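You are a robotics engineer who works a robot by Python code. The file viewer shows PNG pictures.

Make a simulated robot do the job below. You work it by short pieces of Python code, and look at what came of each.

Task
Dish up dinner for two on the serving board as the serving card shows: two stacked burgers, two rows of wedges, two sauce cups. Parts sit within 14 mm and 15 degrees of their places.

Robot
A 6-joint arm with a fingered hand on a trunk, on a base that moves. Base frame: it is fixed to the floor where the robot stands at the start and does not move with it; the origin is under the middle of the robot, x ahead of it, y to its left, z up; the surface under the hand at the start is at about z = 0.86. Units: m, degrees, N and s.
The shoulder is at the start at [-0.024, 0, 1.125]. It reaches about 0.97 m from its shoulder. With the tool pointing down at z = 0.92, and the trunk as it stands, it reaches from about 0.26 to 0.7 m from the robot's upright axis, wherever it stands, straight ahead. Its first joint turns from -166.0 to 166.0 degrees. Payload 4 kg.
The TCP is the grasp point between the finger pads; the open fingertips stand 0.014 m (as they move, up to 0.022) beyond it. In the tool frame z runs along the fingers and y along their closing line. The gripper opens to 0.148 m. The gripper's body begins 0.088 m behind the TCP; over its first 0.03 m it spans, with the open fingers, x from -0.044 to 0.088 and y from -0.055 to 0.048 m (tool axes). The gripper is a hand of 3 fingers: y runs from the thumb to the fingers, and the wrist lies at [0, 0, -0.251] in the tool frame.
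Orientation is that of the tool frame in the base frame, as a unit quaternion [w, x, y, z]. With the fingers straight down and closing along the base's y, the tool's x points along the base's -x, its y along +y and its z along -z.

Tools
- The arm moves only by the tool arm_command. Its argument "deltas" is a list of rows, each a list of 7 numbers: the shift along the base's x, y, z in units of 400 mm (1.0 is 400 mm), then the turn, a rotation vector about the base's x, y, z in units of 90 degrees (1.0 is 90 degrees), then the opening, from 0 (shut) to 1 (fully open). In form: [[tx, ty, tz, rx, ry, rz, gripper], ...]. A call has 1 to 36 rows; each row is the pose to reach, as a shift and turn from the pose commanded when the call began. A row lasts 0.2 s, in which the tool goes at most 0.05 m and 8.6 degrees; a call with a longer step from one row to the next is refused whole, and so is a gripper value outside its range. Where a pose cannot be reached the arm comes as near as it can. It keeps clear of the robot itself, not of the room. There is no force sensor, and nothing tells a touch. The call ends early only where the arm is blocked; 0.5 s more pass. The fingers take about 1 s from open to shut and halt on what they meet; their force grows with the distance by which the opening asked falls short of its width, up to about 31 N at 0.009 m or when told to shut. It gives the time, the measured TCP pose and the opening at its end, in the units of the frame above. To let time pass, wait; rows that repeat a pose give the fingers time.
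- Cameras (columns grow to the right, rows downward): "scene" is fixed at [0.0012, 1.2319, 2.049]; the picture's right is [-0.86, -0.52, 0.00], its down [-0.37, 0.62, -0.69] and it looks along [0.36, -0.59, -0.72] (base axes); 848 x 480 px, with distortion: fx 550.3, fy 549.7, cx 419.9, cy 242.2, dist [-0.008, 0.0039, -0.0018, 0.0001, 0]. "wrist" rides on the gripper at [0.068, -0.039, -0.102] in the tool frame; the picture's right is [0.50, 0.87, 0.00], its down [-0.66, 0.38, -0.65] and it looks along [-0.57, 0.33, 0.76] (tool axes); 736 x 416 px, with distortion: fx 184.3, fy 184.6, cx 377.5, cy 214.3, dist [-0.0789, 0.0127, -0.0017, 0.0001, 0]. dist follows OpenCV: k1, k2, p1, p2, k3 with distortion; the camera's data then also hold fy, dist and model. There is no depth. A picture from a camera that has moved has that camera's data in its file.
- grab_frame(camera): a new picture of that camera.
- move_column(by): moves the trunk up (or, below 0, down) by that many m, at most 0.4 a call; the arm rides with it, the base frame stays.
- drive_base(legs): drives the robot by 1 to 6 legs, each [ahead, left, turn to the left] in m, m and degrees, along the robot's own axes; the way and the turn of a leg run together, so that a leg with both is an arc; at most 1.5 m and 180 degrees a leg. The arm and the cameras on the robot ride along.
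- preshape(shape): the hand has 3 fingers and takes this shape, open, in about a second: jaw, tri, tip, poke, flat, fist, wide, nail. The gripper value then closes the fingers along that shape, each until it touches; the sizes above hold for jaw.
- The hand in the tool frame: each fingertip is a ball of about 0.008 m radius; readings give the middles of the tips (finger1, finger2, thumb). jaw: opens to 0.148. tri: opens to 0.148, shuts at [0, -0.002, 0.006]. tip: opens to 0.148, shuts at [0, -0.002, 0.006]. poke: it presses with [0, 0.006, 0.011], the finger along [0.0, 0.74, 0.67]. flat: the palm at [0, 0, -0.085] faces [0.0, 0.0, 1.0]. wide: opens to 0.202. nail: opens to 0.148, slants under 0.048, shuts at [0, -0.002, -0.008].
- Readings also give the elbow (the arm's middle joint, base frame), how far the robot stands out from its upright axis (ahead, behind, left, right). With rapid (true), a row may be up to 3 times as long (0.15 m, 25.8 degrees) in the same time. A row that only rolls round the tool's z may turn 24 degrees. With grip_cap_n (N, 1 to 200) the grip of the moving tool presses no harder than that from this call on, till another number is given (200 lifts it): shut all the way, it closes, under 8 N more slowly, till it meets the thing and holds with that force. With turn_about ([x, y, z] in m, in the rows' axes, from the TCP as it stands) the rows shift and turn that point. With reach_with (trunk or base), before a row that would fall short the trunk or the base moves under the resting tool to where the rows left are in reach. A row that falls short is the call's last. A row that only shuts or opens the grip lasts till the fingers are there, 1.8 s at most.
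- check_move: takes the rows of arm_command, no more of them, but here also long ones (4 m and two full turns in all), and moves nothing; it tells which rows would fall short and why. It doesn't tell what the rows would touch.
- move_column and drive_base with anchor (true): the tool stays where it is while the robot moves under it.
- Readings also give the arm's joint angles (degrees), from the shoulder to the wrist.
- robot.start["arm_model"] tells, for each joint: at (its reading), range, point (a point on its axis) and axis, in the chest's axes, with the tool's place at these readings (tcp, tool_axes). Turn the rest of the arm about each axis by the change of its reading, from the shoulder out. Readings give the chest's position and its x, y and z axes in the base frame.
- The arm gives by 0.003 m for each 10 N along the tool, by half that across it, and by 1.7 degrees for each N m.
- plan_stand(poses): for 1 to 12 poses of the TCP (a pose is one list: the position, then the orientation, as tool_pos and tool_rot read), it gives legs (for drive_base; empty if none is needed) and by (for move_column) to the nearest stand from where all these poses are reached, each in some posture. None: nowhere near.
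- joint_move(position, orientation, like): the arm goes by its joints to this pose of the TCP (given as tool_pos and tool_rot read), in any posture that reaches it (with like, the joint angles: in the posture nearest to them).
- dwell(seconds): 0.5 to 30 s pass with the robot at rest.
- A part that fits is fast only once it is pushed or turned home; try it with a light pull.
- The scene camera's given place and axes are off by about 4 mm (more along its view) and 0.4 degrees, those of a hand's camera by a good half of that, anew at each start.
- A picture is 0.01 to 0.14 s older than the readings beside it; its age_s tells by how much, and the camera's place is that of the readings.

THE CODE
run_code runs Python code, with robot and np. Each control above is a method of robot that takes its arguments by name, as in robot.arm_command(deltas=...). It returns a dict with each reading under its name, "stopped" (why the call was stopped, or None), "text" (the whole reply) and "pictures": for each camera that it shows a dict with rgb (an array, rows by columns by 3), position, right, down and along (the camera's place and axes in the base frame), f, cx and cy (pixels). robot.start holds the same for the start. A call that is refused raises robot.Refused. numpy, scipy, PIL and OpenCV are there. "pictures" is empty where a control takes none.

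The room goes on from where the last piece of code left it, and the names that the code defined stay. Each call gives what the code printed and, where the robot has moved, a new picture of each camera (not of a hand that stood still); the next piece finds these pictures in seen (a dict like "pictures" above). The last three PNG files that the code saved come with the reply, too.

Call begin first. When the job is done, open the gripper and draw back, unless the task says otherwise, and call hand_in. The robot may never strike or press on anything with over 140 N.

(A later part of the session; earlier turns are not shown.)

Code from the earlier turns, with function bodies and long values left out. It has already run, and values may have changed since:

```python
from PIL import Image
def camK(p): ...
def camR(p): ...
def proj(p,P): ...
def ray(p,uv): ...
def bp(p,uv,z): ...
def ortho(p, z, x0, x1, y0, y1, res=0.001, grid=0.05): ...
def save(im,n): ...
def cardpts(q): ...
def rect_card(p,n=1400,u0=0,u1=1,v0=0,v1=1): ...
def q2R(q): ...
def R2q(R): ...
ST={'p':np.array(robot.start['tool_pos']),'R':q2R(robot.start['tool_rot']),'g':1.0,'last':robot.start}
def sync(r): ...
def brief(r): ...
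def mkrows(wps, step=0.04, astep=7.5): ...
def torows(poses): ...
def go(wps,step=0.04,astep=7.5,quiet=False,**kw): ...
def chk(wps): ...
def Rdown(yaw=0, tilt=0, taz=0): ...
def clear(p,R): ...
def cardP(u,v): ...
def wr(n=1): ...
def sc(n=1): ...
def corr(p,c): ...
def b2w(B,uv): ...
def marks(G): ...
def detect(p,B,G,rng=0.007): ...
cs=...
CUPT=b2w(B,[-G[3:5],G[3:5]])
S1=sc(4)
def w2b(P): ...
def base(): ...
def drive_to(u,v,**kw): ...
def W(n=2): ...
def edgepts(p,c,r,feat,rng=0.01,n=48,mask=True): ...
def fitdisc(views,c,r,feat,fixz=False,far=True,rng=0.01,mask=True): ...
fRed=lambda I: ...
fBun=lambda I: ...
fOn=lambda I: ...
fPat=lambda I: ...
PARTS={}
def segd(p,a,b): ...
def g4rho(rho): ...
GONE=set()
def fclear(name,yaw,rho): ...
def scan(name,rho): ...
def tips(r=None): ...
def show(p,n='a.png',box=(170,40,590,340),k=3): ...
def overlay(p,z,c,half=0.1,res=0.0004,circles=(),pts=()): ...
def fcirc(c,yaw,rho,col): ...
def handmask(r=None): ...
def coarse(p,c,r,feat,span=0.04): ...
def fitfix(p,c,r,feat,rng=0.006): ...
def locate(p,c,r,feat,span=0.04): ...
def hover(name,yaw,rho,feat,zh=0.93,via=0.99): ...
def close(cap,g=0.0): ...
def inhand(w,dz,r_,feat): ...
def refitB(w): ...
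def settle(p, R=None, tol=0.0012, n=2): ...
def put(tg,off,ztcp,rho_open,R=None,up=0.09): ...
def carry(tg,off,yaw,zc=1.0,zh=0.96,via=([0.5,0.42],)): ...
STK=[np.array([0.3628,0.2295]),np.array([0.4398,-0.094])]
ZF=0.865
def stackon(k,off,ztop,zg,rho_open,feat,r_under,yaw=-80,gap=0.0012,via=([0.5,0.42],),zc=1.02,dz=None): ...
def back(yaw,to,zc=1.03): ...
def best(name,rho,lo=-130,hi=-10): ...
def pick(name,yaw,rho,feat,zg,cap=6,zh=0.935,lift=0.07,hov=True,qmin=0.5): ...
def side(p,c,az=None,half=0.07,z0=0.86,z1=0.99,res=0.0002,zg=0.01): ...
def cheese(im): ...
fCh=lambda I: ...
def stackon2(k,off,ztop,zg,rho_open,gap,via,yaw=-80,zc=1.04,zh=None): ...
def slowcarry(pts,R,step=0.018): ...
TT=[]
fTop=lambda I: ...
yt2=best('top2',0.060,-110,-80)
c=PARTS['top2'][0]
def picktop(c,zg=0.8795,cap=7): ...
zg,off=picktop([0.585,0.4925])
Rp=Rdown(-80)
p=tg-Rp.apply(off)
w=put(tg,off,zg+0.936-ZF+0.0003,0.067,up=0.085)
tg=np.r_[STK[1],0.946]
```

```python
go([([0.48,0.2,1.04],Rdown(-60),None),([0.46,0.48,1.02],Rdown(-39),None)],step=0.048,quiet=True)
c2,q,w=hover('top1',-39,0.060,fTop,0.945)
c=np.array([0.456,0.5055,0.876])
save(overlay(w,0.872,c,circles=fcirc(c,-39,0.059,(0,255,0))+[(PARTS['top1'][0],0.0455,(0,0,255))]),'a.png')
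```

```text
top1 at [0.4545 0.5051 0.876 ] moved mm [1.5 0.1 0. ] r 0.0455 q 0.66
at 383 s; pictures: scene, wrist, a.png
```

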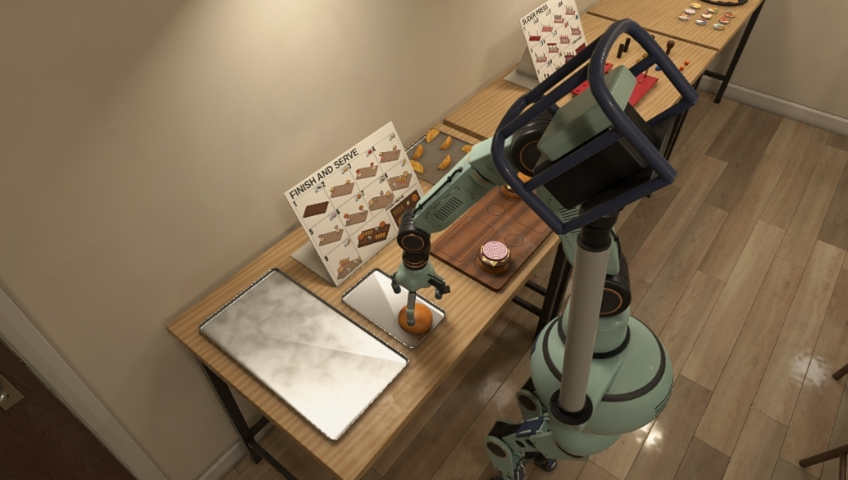

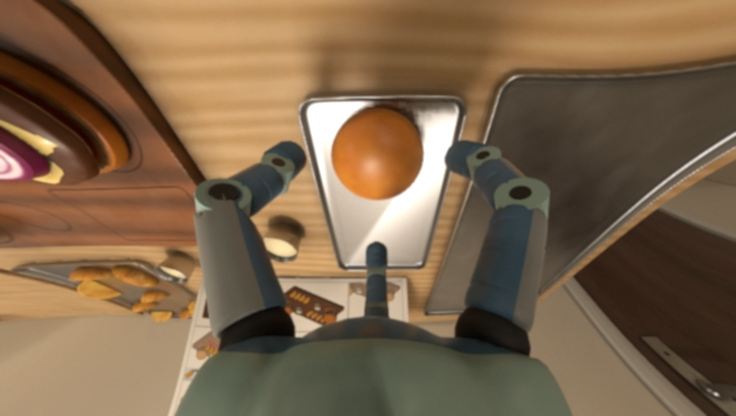

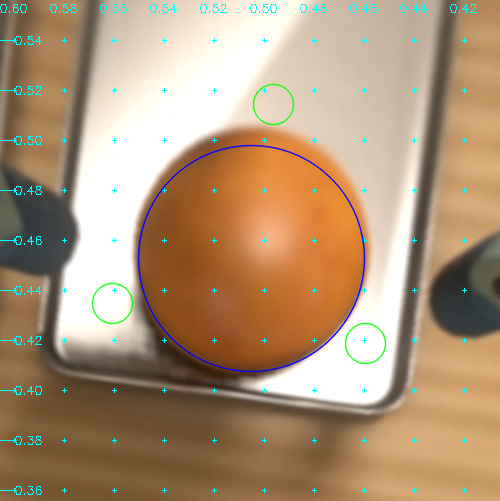

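```python
zg,off=picktop([0.4545,0.5058]); GONE.add('top1')
assert 0.08<ST['last']['grip_width']<0.092
tg=np.r_[STK[0]+[0,-0.001],0.936]; Rp=Rdown(-70); p=tg-Rp.apply(off)
slowcarry([[0.455,0.5,0.96],[0.43,0.42,0.982],[p[0],p[1],0.988]],Rp,0.02)
w=W(1); refitB(w)
w=put(tg,off,zg+0.936-ZF+0.0,0.067,up=0.085)
tg=np.r_[STK[0],0.946]
save(overlay(w,0.946,tg,circles=[(tg,0.0455,(0,255,0))]),'a.png')
```

```text
t 386.5 pos [0.4542, 0.5054, 0.8775] rot [-0.001, 0.332, 0.943, 0.0] w 0.102 j [-26.3, 25.1, 0.0, 121.8, -7.6, 26.4, -25.1] stopped None
   err mm [-0.3 -0.4 -2. ] deg 0.24
[[0.4332 0.56   0.8713]
 [0.5132 0.4967 0.8719]
 [0.4161 0.4593 0.8717]]
closed t 388.7 w 0.0852 rho [0.0498 0.0484 0.0526] tipz [0.0057 0.0059 0.0056] pos [0.4543, 0.5054, 0.8779]
t 390.1 pos [0.4533, 0.5046, 0.9057] rot [0.0, 0.332, 0.943, 0.0] w 0.0851 j [-26.5, 21.5, 0.0, 121.9, -6.9, 29.9, -25.9] stopped None
   err mm [-1.2 -1.2  1.2] deg 0.21
[[0.0431, 0.0249, 0.0057], [-0.0422, 0.0236, 0.0059], [0.0001, -0.0526, 0.0056]]
0.0848 [[0.0417, 0.0254, 0.0058], [-0.0422, 0.0236, 0.0059], [0.0001, -0.0526, 0.0056]]
centre [ 0.0003 -0.0026] 0.05
carried [0.364, 0.2284, 0.9879] w 0.0848 -> 0.0846 j [18.7, 1.5, 0.0, 133.7, 4.0, 37.7, -48.7]
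board shift mm [-0.1 -0.8] deg -0.13 n 64 res 0.42
down [0.3645, 0.2282, 0.9486] want [0.3654 0.2291 0.9489] w 0.0846 tipz [0.0061 0.0058 0.0062]
open 0.1184 [[0.058, 0.0341, 0.0059], [-0.0582, 0.0336, 0.0065], [-0.0001, -0.0664, 0.0056]]
at 402 s; pictures: scene, wrist, b.png, a.png
```

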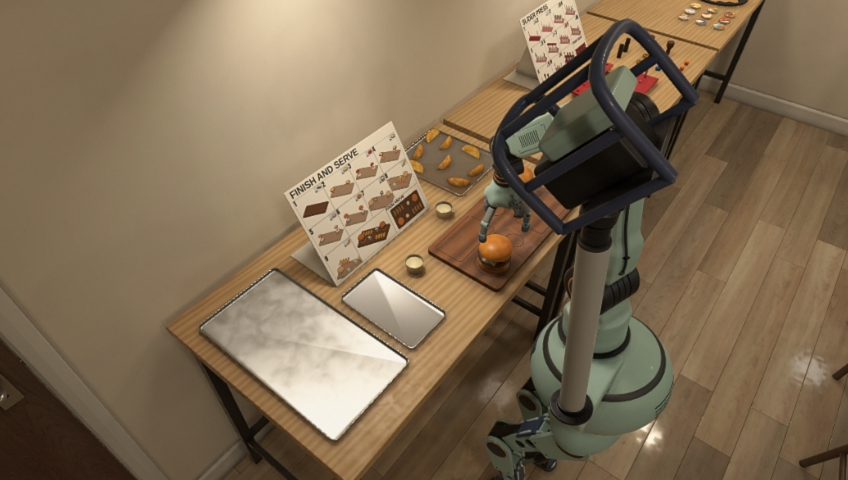

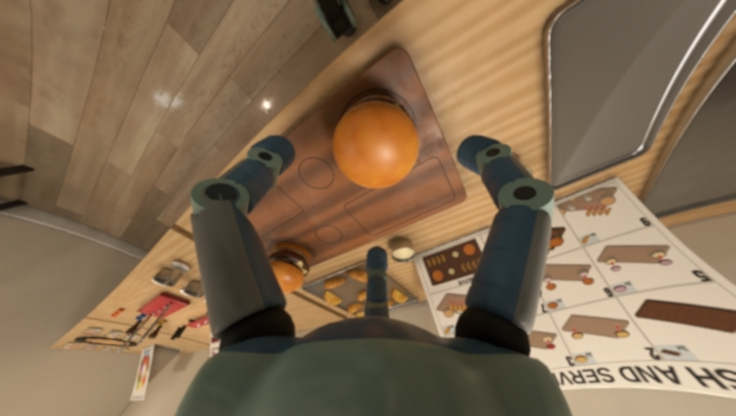

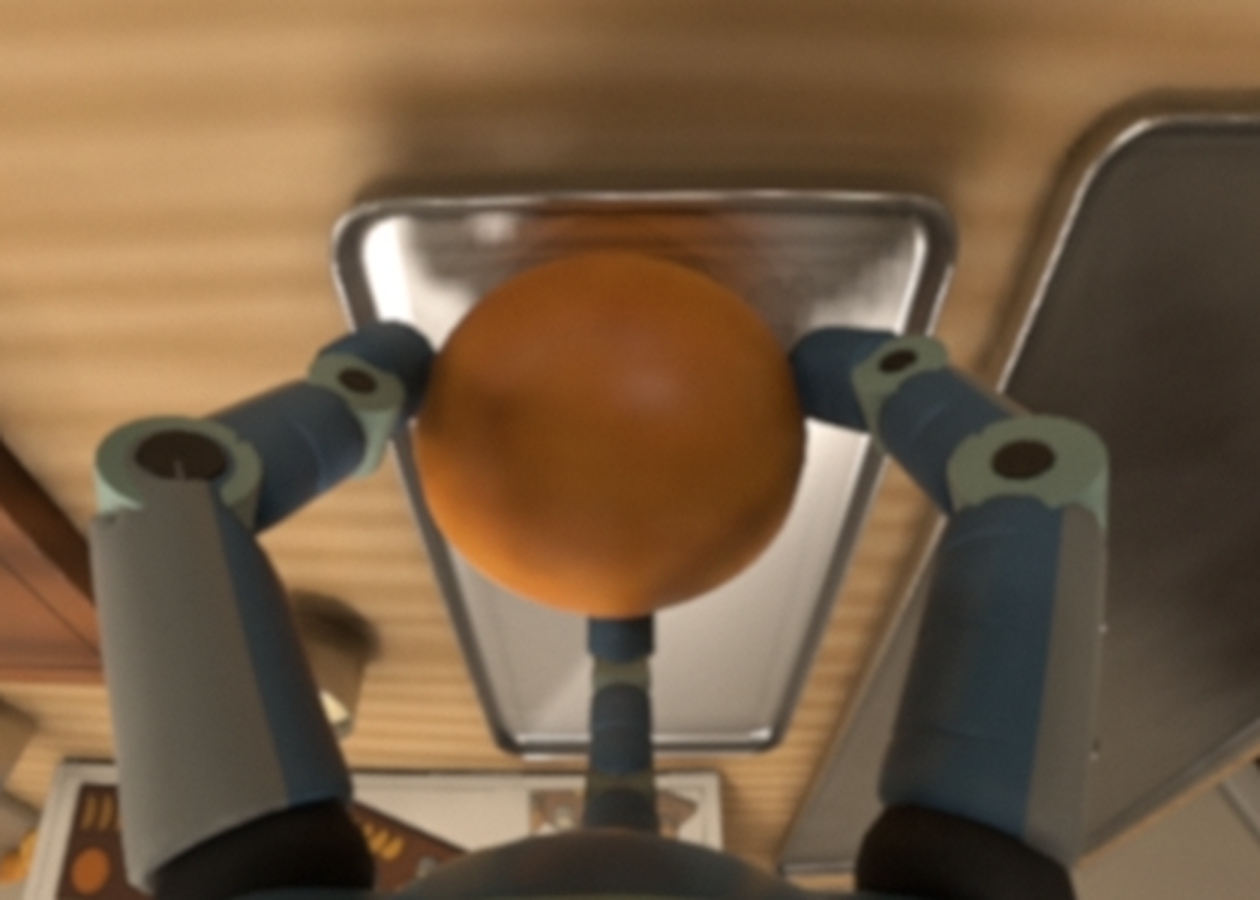

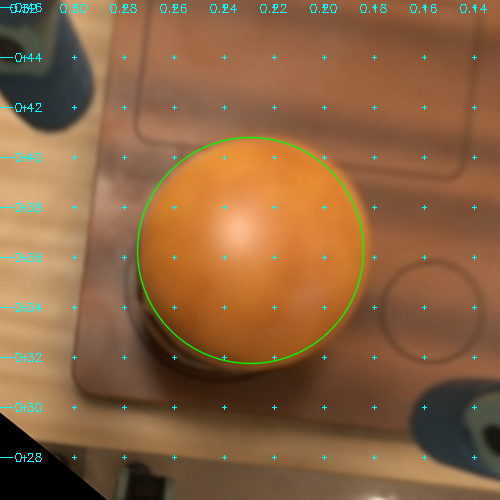

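```python
CV=[]
for x in [([0.50,0.33,1.04],Rdown(-37),1),([0.52,0.33,0.97],Rdown(-37),1),([0.54,0.33,0.97],Rdown(-127),1),([0.55,0.15,1.0],Rdown(-127),1),([0.56,0.11,0.98],Rdown(-37),1)]:
    go([x],astep=8.4,quiet=True); CV.append(W(2))
fS=lambda I:I[...,1]
print(fitdisc([CV[0],CV[1],CV[2]],[0.547,0.355,0.893],0.023,fS,mask=True,rng=0.008))
print(fitdisc([CV[3],CV[4]],[0.585,0.108,0.893],0.023,fS,mask=True,rng=0.008))
a=[overlay(v,0.9,[0.547,0.355],0.06,0.0003) for v in CV[:3]]; b=[overlay(v,0.9,[0.585,0.108],0.06,0.0003) for v in CV[2:]]
save(np.vstack([np.hstack(a),np.hstack(b)]),'a.png')
```

```text
(array([0.55102568, 0.35172818, 0.88975795]), np.float64(0.02321105791162394), np.float64(0.4814368100852645), 84)
(array([0.59115682, 0.11193043, 0.88908209]), np.float64(0.023474265657287746), np.float64(0.5027536261124621), 55)
at 411 s; pictures: scene, wrist, a.png
```

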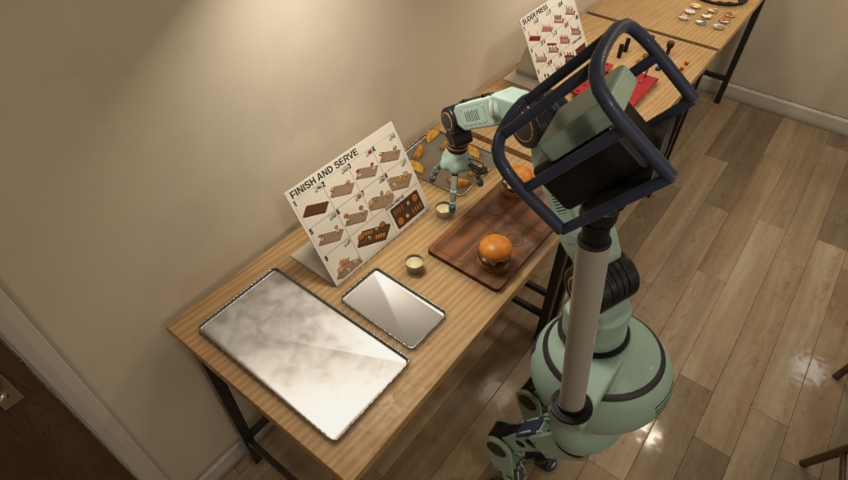

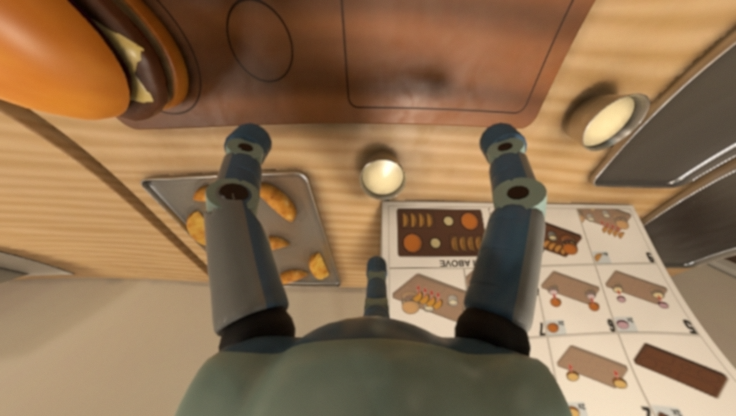

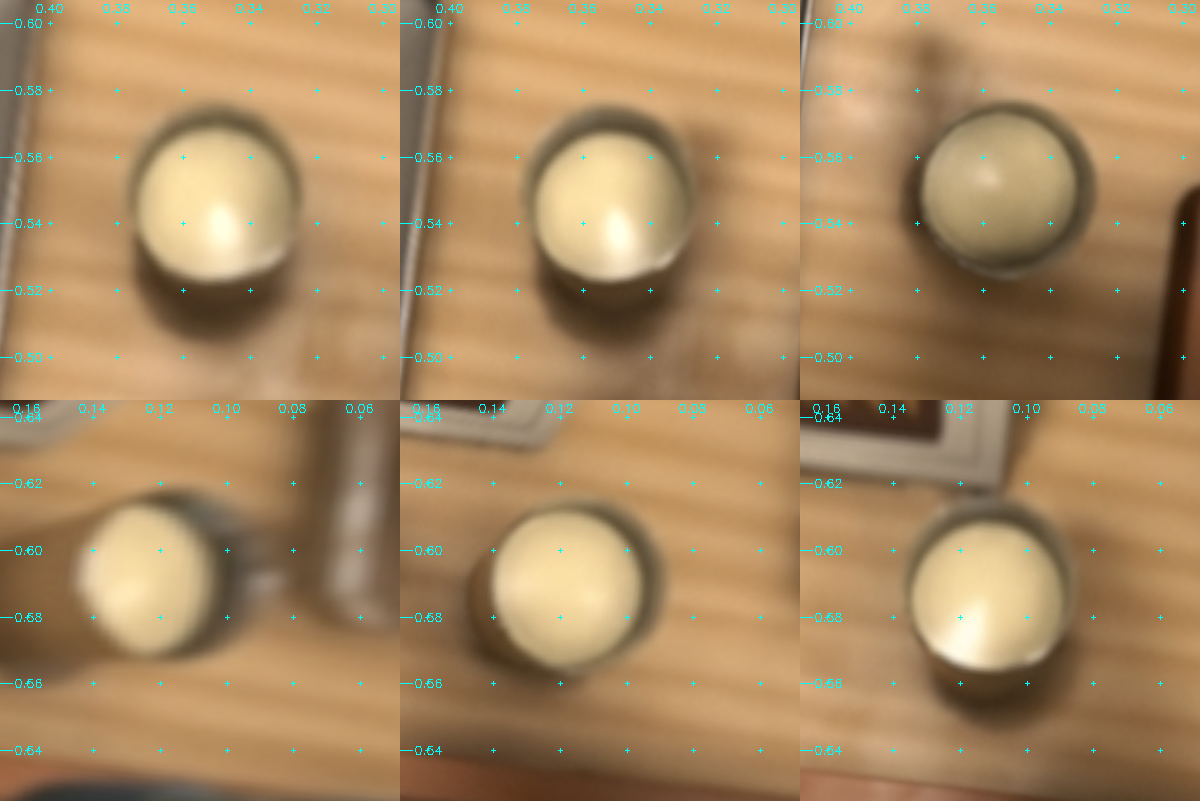

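```python
def probe(xy,z0,zmin,dz=0.0015):
    out=[]
    for z in np.arange(z0,zmin,-dz):
        r=go([([xy[0],xy[1],z],None,None)],quiet=True); out.append((round(z,4),r['tool_pos'][2],round(float(tips()[:,2].mean()-0.008),4)))
        if r['tool_pos'][2]-z>0.003: break
    print(out); go([([xy[0],xy[1],z0+0.005],None,None,0.008)],quiet=True)
CA=np.array([0.5505,0.352]); CB=np.array([0.5905,0.1125])
t=CUPT[1]
go([([0.5,0.07,1.0],Rdown(-67),g4rho(0.04)),([t[0],t[1],1.0],None,None),([t[0],t[1],0.905],None,None,0.02)],astep=8.4,quiet=True)
w=W(1); refitB(w); show(w,'b.png',(100,20,640,340),2)
probe(t,0.898,0.888)
go([([t[0],t[1],0.95],None,None,0.02),([CB[0],CB[1],0.95],None,g4rho(0.046))],quiet=True)
w=W(1); save(overlay(w,0.899,CB,0.06,0.0003,circles=[(CB,0.026,(0,255,0))]),'a.png')
```

```text
board shift mm [-1.3 -0.9] deg 0.03 n 69 res 0.08
[(np.float64(0.898), 0.8979, 0.8838), (np.float64(0.8965), 0.8971, 0.883), (np.float64(0.895), 0.896, 0.8819), (np.float64(0.8935), 0.8941, 0.88), (np.float64(0.892), 0.8928, 0.879), (np.float64(0.8905), 0.8924, 0.8794), (np.float64(0.889), 0.8925, 0.8789)]
at 421 s; pictures: scene, wrist, b.png, a.png
```

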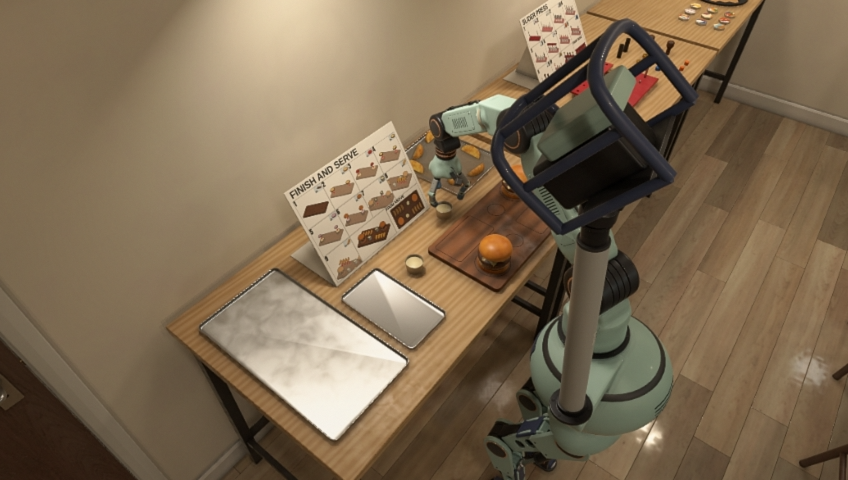

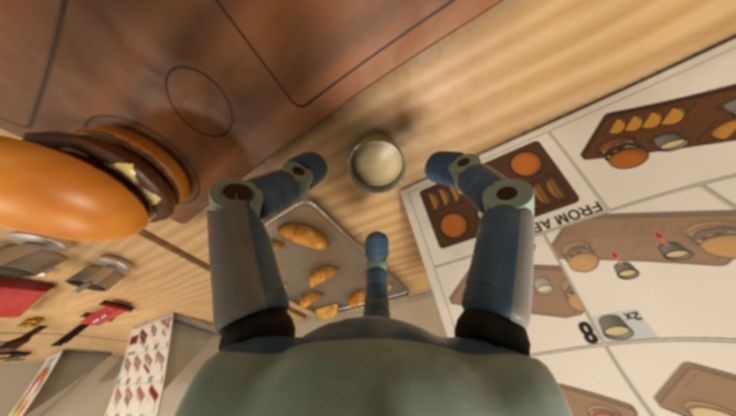

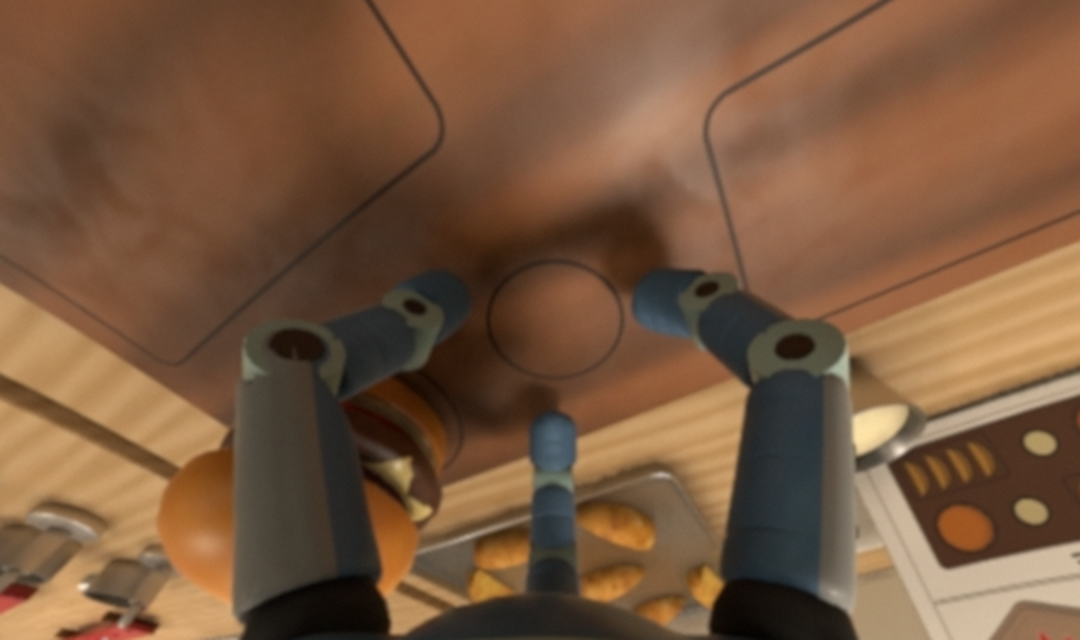

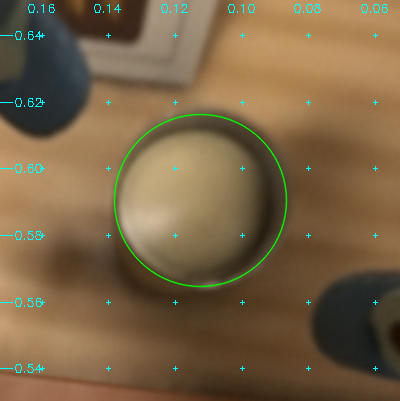

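```python
go([(None,None,g4rho(0.042))],quiet=True)
go([([CB[0],CB[1],0.92],None,None,0.015)],quiet=True); settle([CB[0],CB[1],0.918],n=1); xy=ST['p'][:2].copy()
go([([xy[0],xy[1],0.882],None,None,0.008)],quiet=True)
probe(xy,0.880,0.869)
go([([xy[0],xy[1],0.889],None,None,0.005)])
r=close(5); zg=r['tool_pos'][2]; p=ST['p'].copy()
r=go([(p+[0,0,0.035],None,None,0.005)]); print(r['fingertips']); w=W(2); show(w,'b.png')
def tipc():
    ft=np.array(ST['last']['fingertips'])[:,:2]
    cc=np.linalg.solve(2*(ft[1:]-ft[0]),(ft[1:]**2).sum(1)-(ft[0]**2).sum()); print('centre',cc.round(4),np.linalg.norm(ft[0]-cc).round(4)); return np.r_[cc,0]
off=tipc(); tp=np.array(r['tool_pos']); cc=tp+ST['R'].apply(off)
save(overlay(w,tp[2]+0.899-zg,cc,0.06,0.0003,circles=[(cc,0.026,(0,255,0))]),'a.png')
```

```text
[(np.float64(0.88), 0.8786, 0.8646), (np.float64(0.8785), 0.8788, 0.8648), (np.float64(0.877), 0.8771, 0.8631), (np.float64(0.8755), 0.8754, 0.8614), (np.float64(0.874), 0.8753, 0.8613), (np.float64(0.8725), 0.8754, 0.8614), (np.float64(0.871), 0.8752, 0.8613)]
t 429.8 pos [0.5895, 0.1115, 0.8894] rot [0.0, 0.552, 0.834, -0.003] w 0.0676 j [19.1, 41.4, 0.0, 83.5, 3.0, 47.9, -50.8] stopped None
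   err mm [-1.  -1.   0.4] deg 0.34
closed t 431.7 w 0.0452 rho [0.0324 0.0322 0.028 ] tipz [0.0059 0.0061 0.0061] pos [0.5896, 0.1116, 0.889]
t 433.4 pos [0.5904, 0.1118, 0.9245] rot [0.0, 0.552, 0.834, -0.003] w 0.0453 j [19.2, 38.4, 0.0, 83.0, 2.9, 51.4, -50.7] stopped None
   err mm [-0.1 -0.7  0.5] deg 0.34
[[0.0284, 0.0156, 0.0059], [-0.028, 0.0175, 0.0063], [-0.0004, -0.028, 0.0061]]
centre [-0.0002  0.0032] 0.0312
at 433 s; pictures: scene, wrist, b.png, a.png
```

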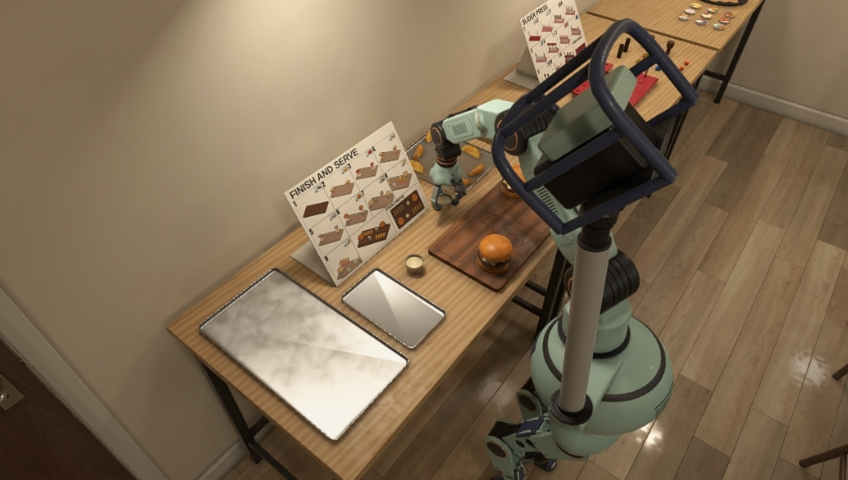

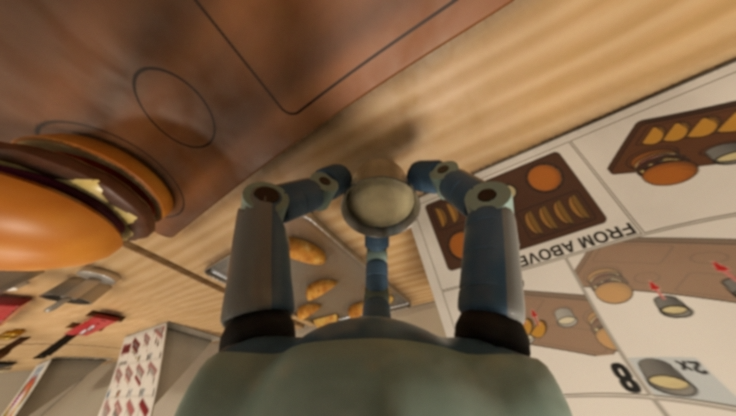

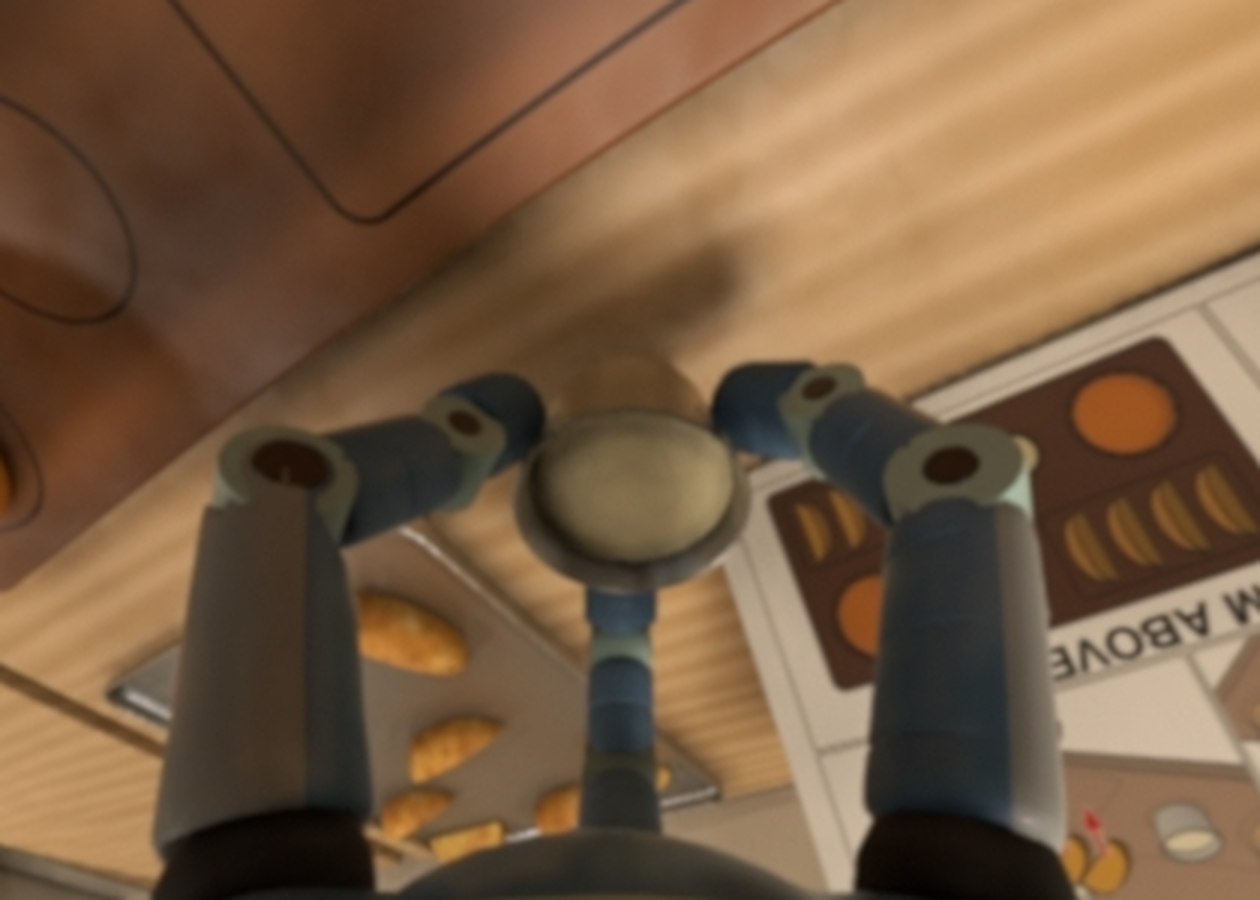

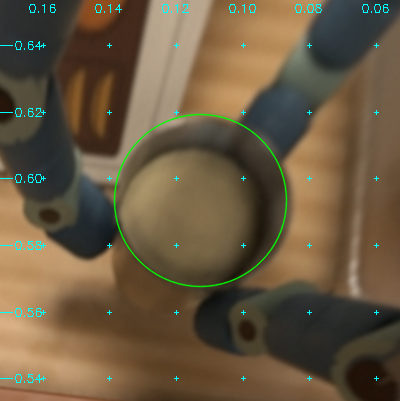

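```python
tg=CUPT[1]+[-0.0005,-0.0005,0]; Rp=Rdown(-67); p=tg-Rp.apply(off)
slowcarry([[0.50,0.07,0.93],[p[0],p[1],0.93]],Rp,0.012)
w=put(tg,off,zg+0.0175-0.0003,0.043,up=0.12); refitB(w)
save(np.hstack([overlay(w,0.9165,CUPT[1],0.06,0.0003,circles=[(CUPT[1],0.026,(0,255,0))]),overlay(w,0.879,CUPT[1],0.06,0.0003,circles=[(CUPT[1],0.027,(0,255,0))])]),'a.png')
```

```text
carried [0.449, 0.0202, 0.9296] w 0.0453 -> 0.0447 j [35.5, 30.6, 0.0, 99.2, 6.0, 44.1, -69.4]
down [0.4485, 0.0206, 0.9065] want [0.451  0.0202 0.9062] w 0.0447 tipz [0.006  0.006  0.0061]
open 0.0695 [[0.0368, 0.0211, 0.0059], [-0.0363, 0.0221, 0.0065], [0.0004, -0.0429, 0.0062]]
board shift mm [ 0.7 -2.1] deg 0.04 n 94 res 0.1
at 443 s; pictures: scene, wrist, a.png
```

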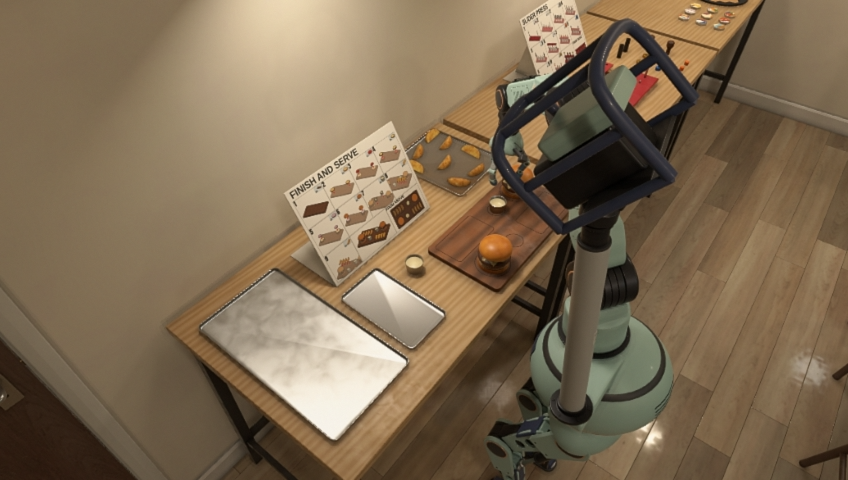

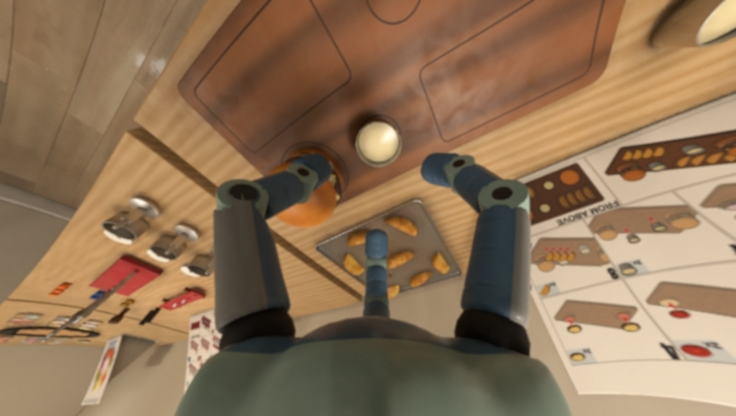

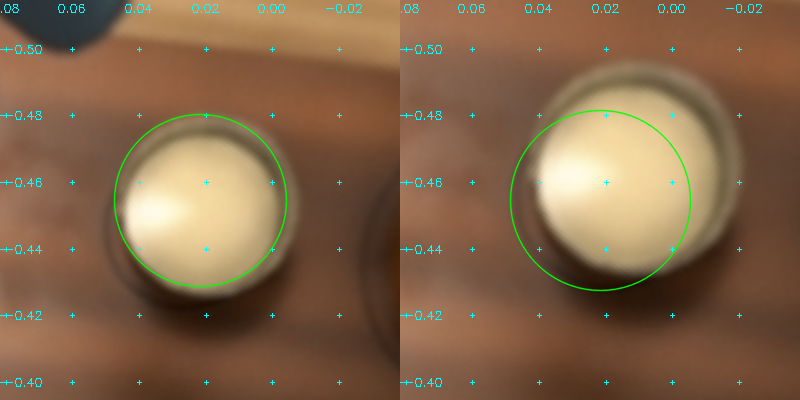

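```python
go([([0.5,0.2,1.03],Rdown(-35),None),([CA[0],CA[1],1.0],Rdown(-7),g4rho(0.046)),([CA[0],CA[1],0.945],None,None,0.02)],astep=8.4,quiet=True)
w=W(1); save(overlay(w,0.899,CA,0.06,0.0003,circles=[(CA,0.026,(0,255,0))]),'a.png')
```

```text
at 446 s; pictures: scene, wrist, a.png
```

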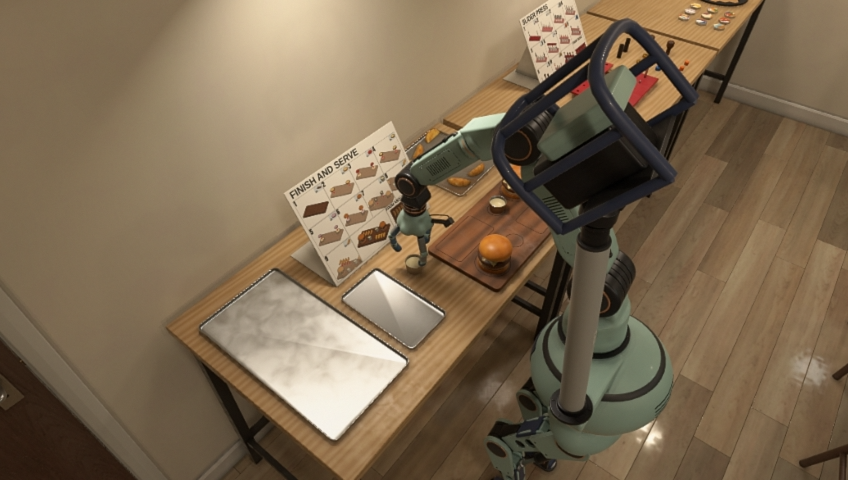

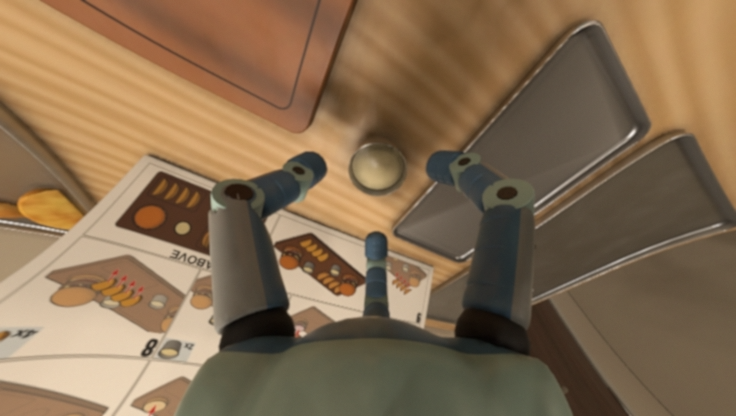

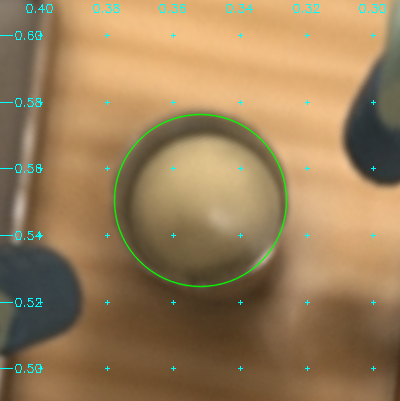

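```python
go([([CA[0],CA[1],0.92],None,None,0.015)],quiet=True); settle([CA[0],CA[1],0.918],n=1); xy=ST['p'][:2].copy()
go([([xy[0],xy[1],0.889],None,None,0.007)])
r=close(5); zg=r['tool_pos'][2]; p=ST['p'].copy()
assert 0.04<r['grip_width']<0.052
r=go([(p+[0,0,0.035],None,None,0.005)]); w=W(2)
off=tipc(); tp=np.array(r['tool_pos']); cc=tp+ST['R'].apply(off)
save(overlay(w,tp[2]+0.899-zg,cc,0.06,0.0003,circles=[(cc,0.026,(0,255,0))]),'b.png')
tg=CUPT[0]; Rp=Rdown(-7); p=tg-Rp.apply(off)
slowcarry([[0.545,0.3,0.945],[0.525,0.19,0.95],[0.46,0.105,0.95],[0.39,0.10,0.945],[p[0],p[1],0.93]],Rp,0.015)
w=put(tg,off,zg+0.0175-0.0003,0.043,up=0.12); refitB(w)
save(np.hstack([overlay(w,0.9165,CUPT[0],0.06,0.0003,circles=[(CUPT[0],0.026,(0,255,0))]),overlay(w,0.879,CUPT[0],0.06,0.0003,circles=[(CUPT[0],0.027,(0,255,0))])]),'a.png')
```

```text
t 449.3 pos [0.5512, 0.3517, 0.8887] rot [0.001, 0.061, 0.998, -0.003] w 0.0759 j [-5.2, 30.1, 0.0, 106.7, -1.7, 35.6, -83.3] stopped None
   err mm [-0.7 -1.1 -0.3] deg 0.36
closed t 451.6 w 0.0454 rho [0.0319 0.0321 0.0291] tipz [0.0063 0.006  0.0054] pos [0.551, 0.3518, 0.8887]
t 453.4 pos [0.5508, 0.3517, 0.9241] rot [0.001, 0.061, 0.998, -0.003] w 0.0465 j [-5.2, 26.3, 0.0, 106.3, -1.6, 39.7, -83.4] stopped None
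   err mm [-1.1 -1.1  0.1] deg 0.36
centre [-0.0006  0.0014] 0.0313
carried [0.346, 0.1128, 0.9316] w 0.0465 -> 0.0481 j [35.6, 15.4, 0.0, 127.6, 8.3, 30.7, -132.3]
down [0.3477, 0.114, 0.9065] want [0.348  0.1134 0.9059] w 0.0475 tipz [0.0066 0.0058 0.0048]
open 0.0708 [[0.037, 0.0211, 0.0064], [-0.0374, 0.0218, 0.0062], [-0.0004, -0.0426, 0.0057]]
board shift mm [ 0.9 -0.9] deg -0.06 n 95 res 0.17
at 466 s; pictures: scene, wrist, b.png, a.png
```

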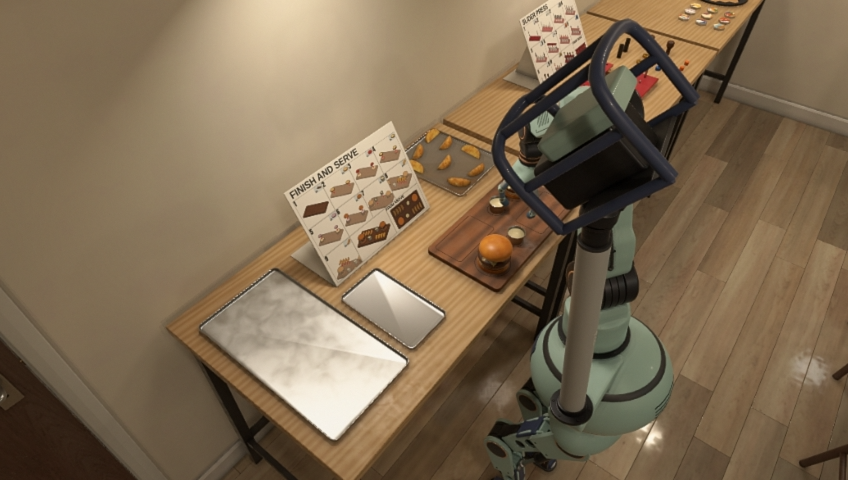

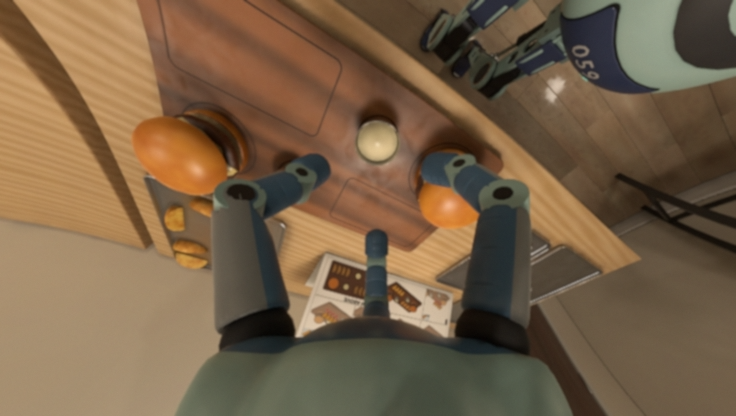

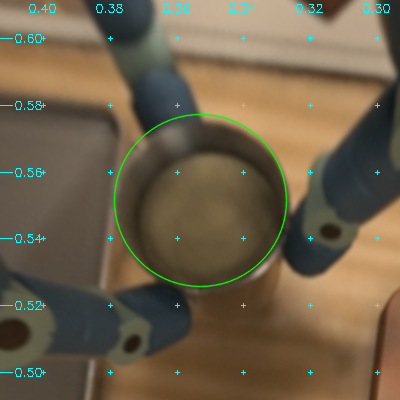

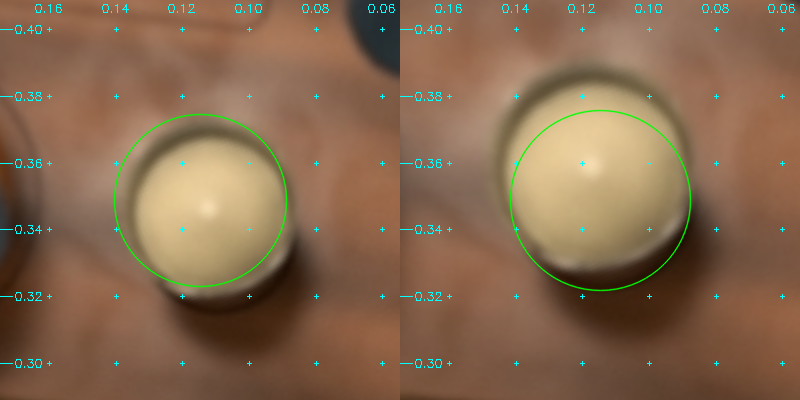

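```python
go([([0.42,0.2,1.12],Rdown(-40),None),([0.5,0.36,1.12],Rdown(-60),None)],quiet=True)
def shoulder(r): return np.array(r['chest position'])+0.03*np.array(r['chest axes'][0])
def bodyinfo(r):
    s=shoulder(r); b=r['robot x, y, heading']
    print('trunk',r['trunk travel left (down, up)'],'pitch',np.degrees(np.arcsin(-r['chest axes'][0][2])).round(1),'shoulder',s.round(3),'rel',(w2b(s)-w2b(b[:2])).round(3),'out',r['stands out'],'tool',r['tool_pos'],r['stopped'])
bodyinfo(ST['last']); SS=[sc(1)]
for by in (-0.06,-0.06):
    r=robot.move_column(by=by,anchor=True); sync(r); bodyinfo(r); SS.append(sc(1))
save(np.hstack([np.array(Image.fromarray(s['rgb']).crop((440,200,720,480)).resize((560,560),Image.LANCZOS)) for s in SS]),'a.png')
```

```text
trunk [-0.275, 0.042] pitch 7.6 shoulder [0.059 0.368 1.125] rel [[ 0.004 -0.03 ]] out [0.487, 0.278, 0.34, 0.26] tool [0.5003, 0.3629, 1.1193] None
trunk [-0.215, 0.102] pitch 10.0 shoulder [0.049 0.37  1.064] rel [[ 0.003 -0.04 ]] out [0.487, 0.305, 0.34, 0.26] tool [0.5005, 0.3626, 1.1195] None
trunk [-0.155, 0.162] pitch 11.2 shoulder [0.047 0.369 1.007] rel [[ 0.005 -0.041]] out [0.487, 0.315, 0.34, 0.26] tool [0.5004, 0.3626, 1.1196] None
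at 472 s; pictures: scene, wrist, a.png
```

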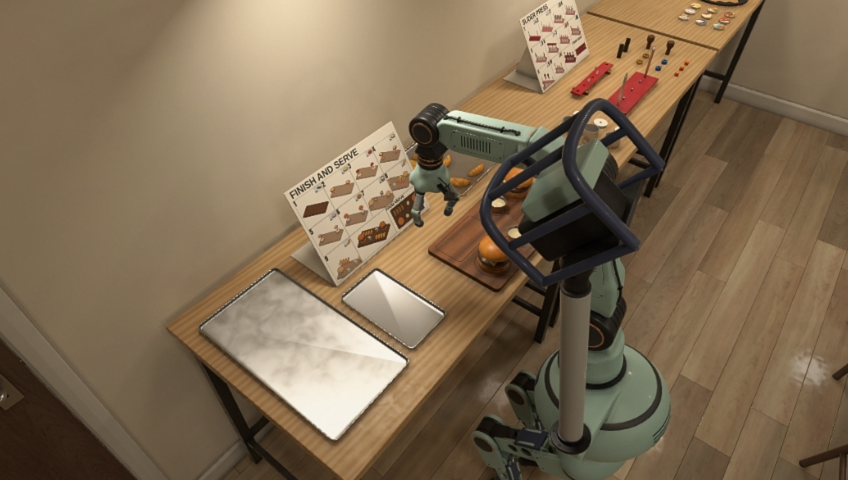

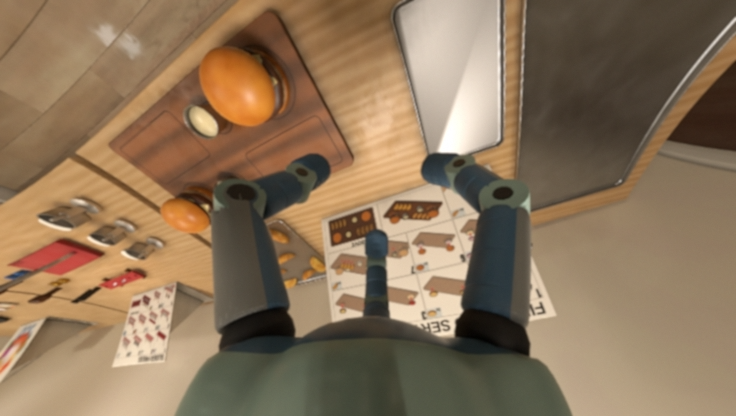

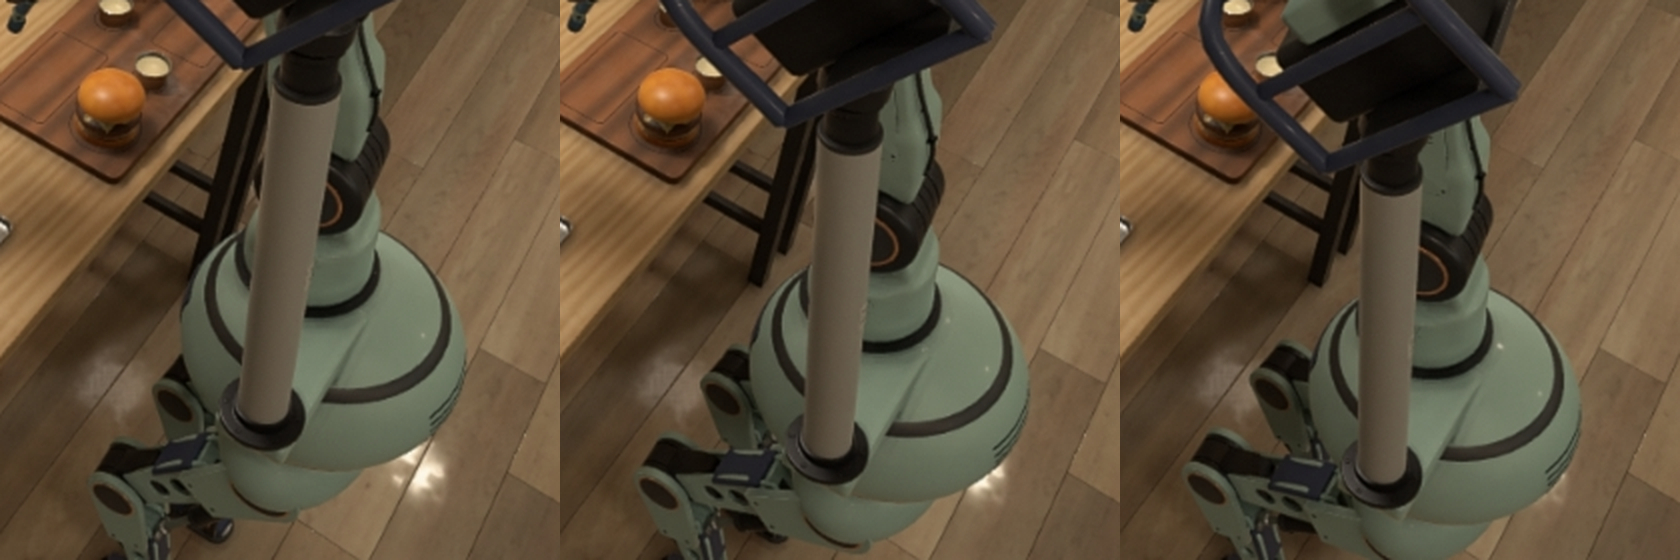

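```python
r=robot.move_column(by=0.12,anchor=True); sync(r); bodyinfo(r)
drive_to(0.0,-0.33)
go([(None,None,1)],quiet=True)
WV=[]
wp=[([0.58,-0.05,1.06],Rdown(-37),1),([0.66,-0.12,0.98],Rdown(-37),1),([0.66,-0.10,0.98],Rdown(-127),1),([0.68,-0.14,0.98],Rdown(-217),1),([0.68,-0.14,0.98],Rdown(-127),1),([0.68,-0.14,0.98],Rdown(35),1),([0.80,-0.13,0.99],Rdown(-37,20,-10),1)]
r=chk(wp); assert r['text'].startswith('every')
for x in wp:
    go([x],astep=8.4,quiet=True); WV.append(W(2))
ims=[ortho(v,0.872,0.56,0.9,-0.28,0.04,0.0007,0.04) for v in WV]+[ortho(corr(S1,cs),0.872,0.56,0.9,-0.28,0.04,0.0007,0.04)]
save(np.vstack([np.hstack(ims[:4]),np.hstack(ims[4:])]),'a.png')
```

```text
trunk [-0.275, 0.042] pitch 7.6 shoulder [0.06  0.368 1.126] rel [[ 0.004 -0.028]] out [0.487, 0.278, 0.34, 0.26] tool [0.5004, 0.3614, 1.1201] None
leg [ 0.017 -0.262  0.   ] base [0.0705, 0.11, -6.9] uv [[-0.002 -0.334]] stopped None tool [0.4874, 0.1056, 1.1192] w 0.071 t 477.1
every row is in reach
fingertips at the last pose, as now bent (base frame): [[0.772, -0.056, 0.97], [0.878, -0.14, 1.013], [0.755, -0.197, 0.972]]
at 496 s; pictures: scene, wrist, a.png
```

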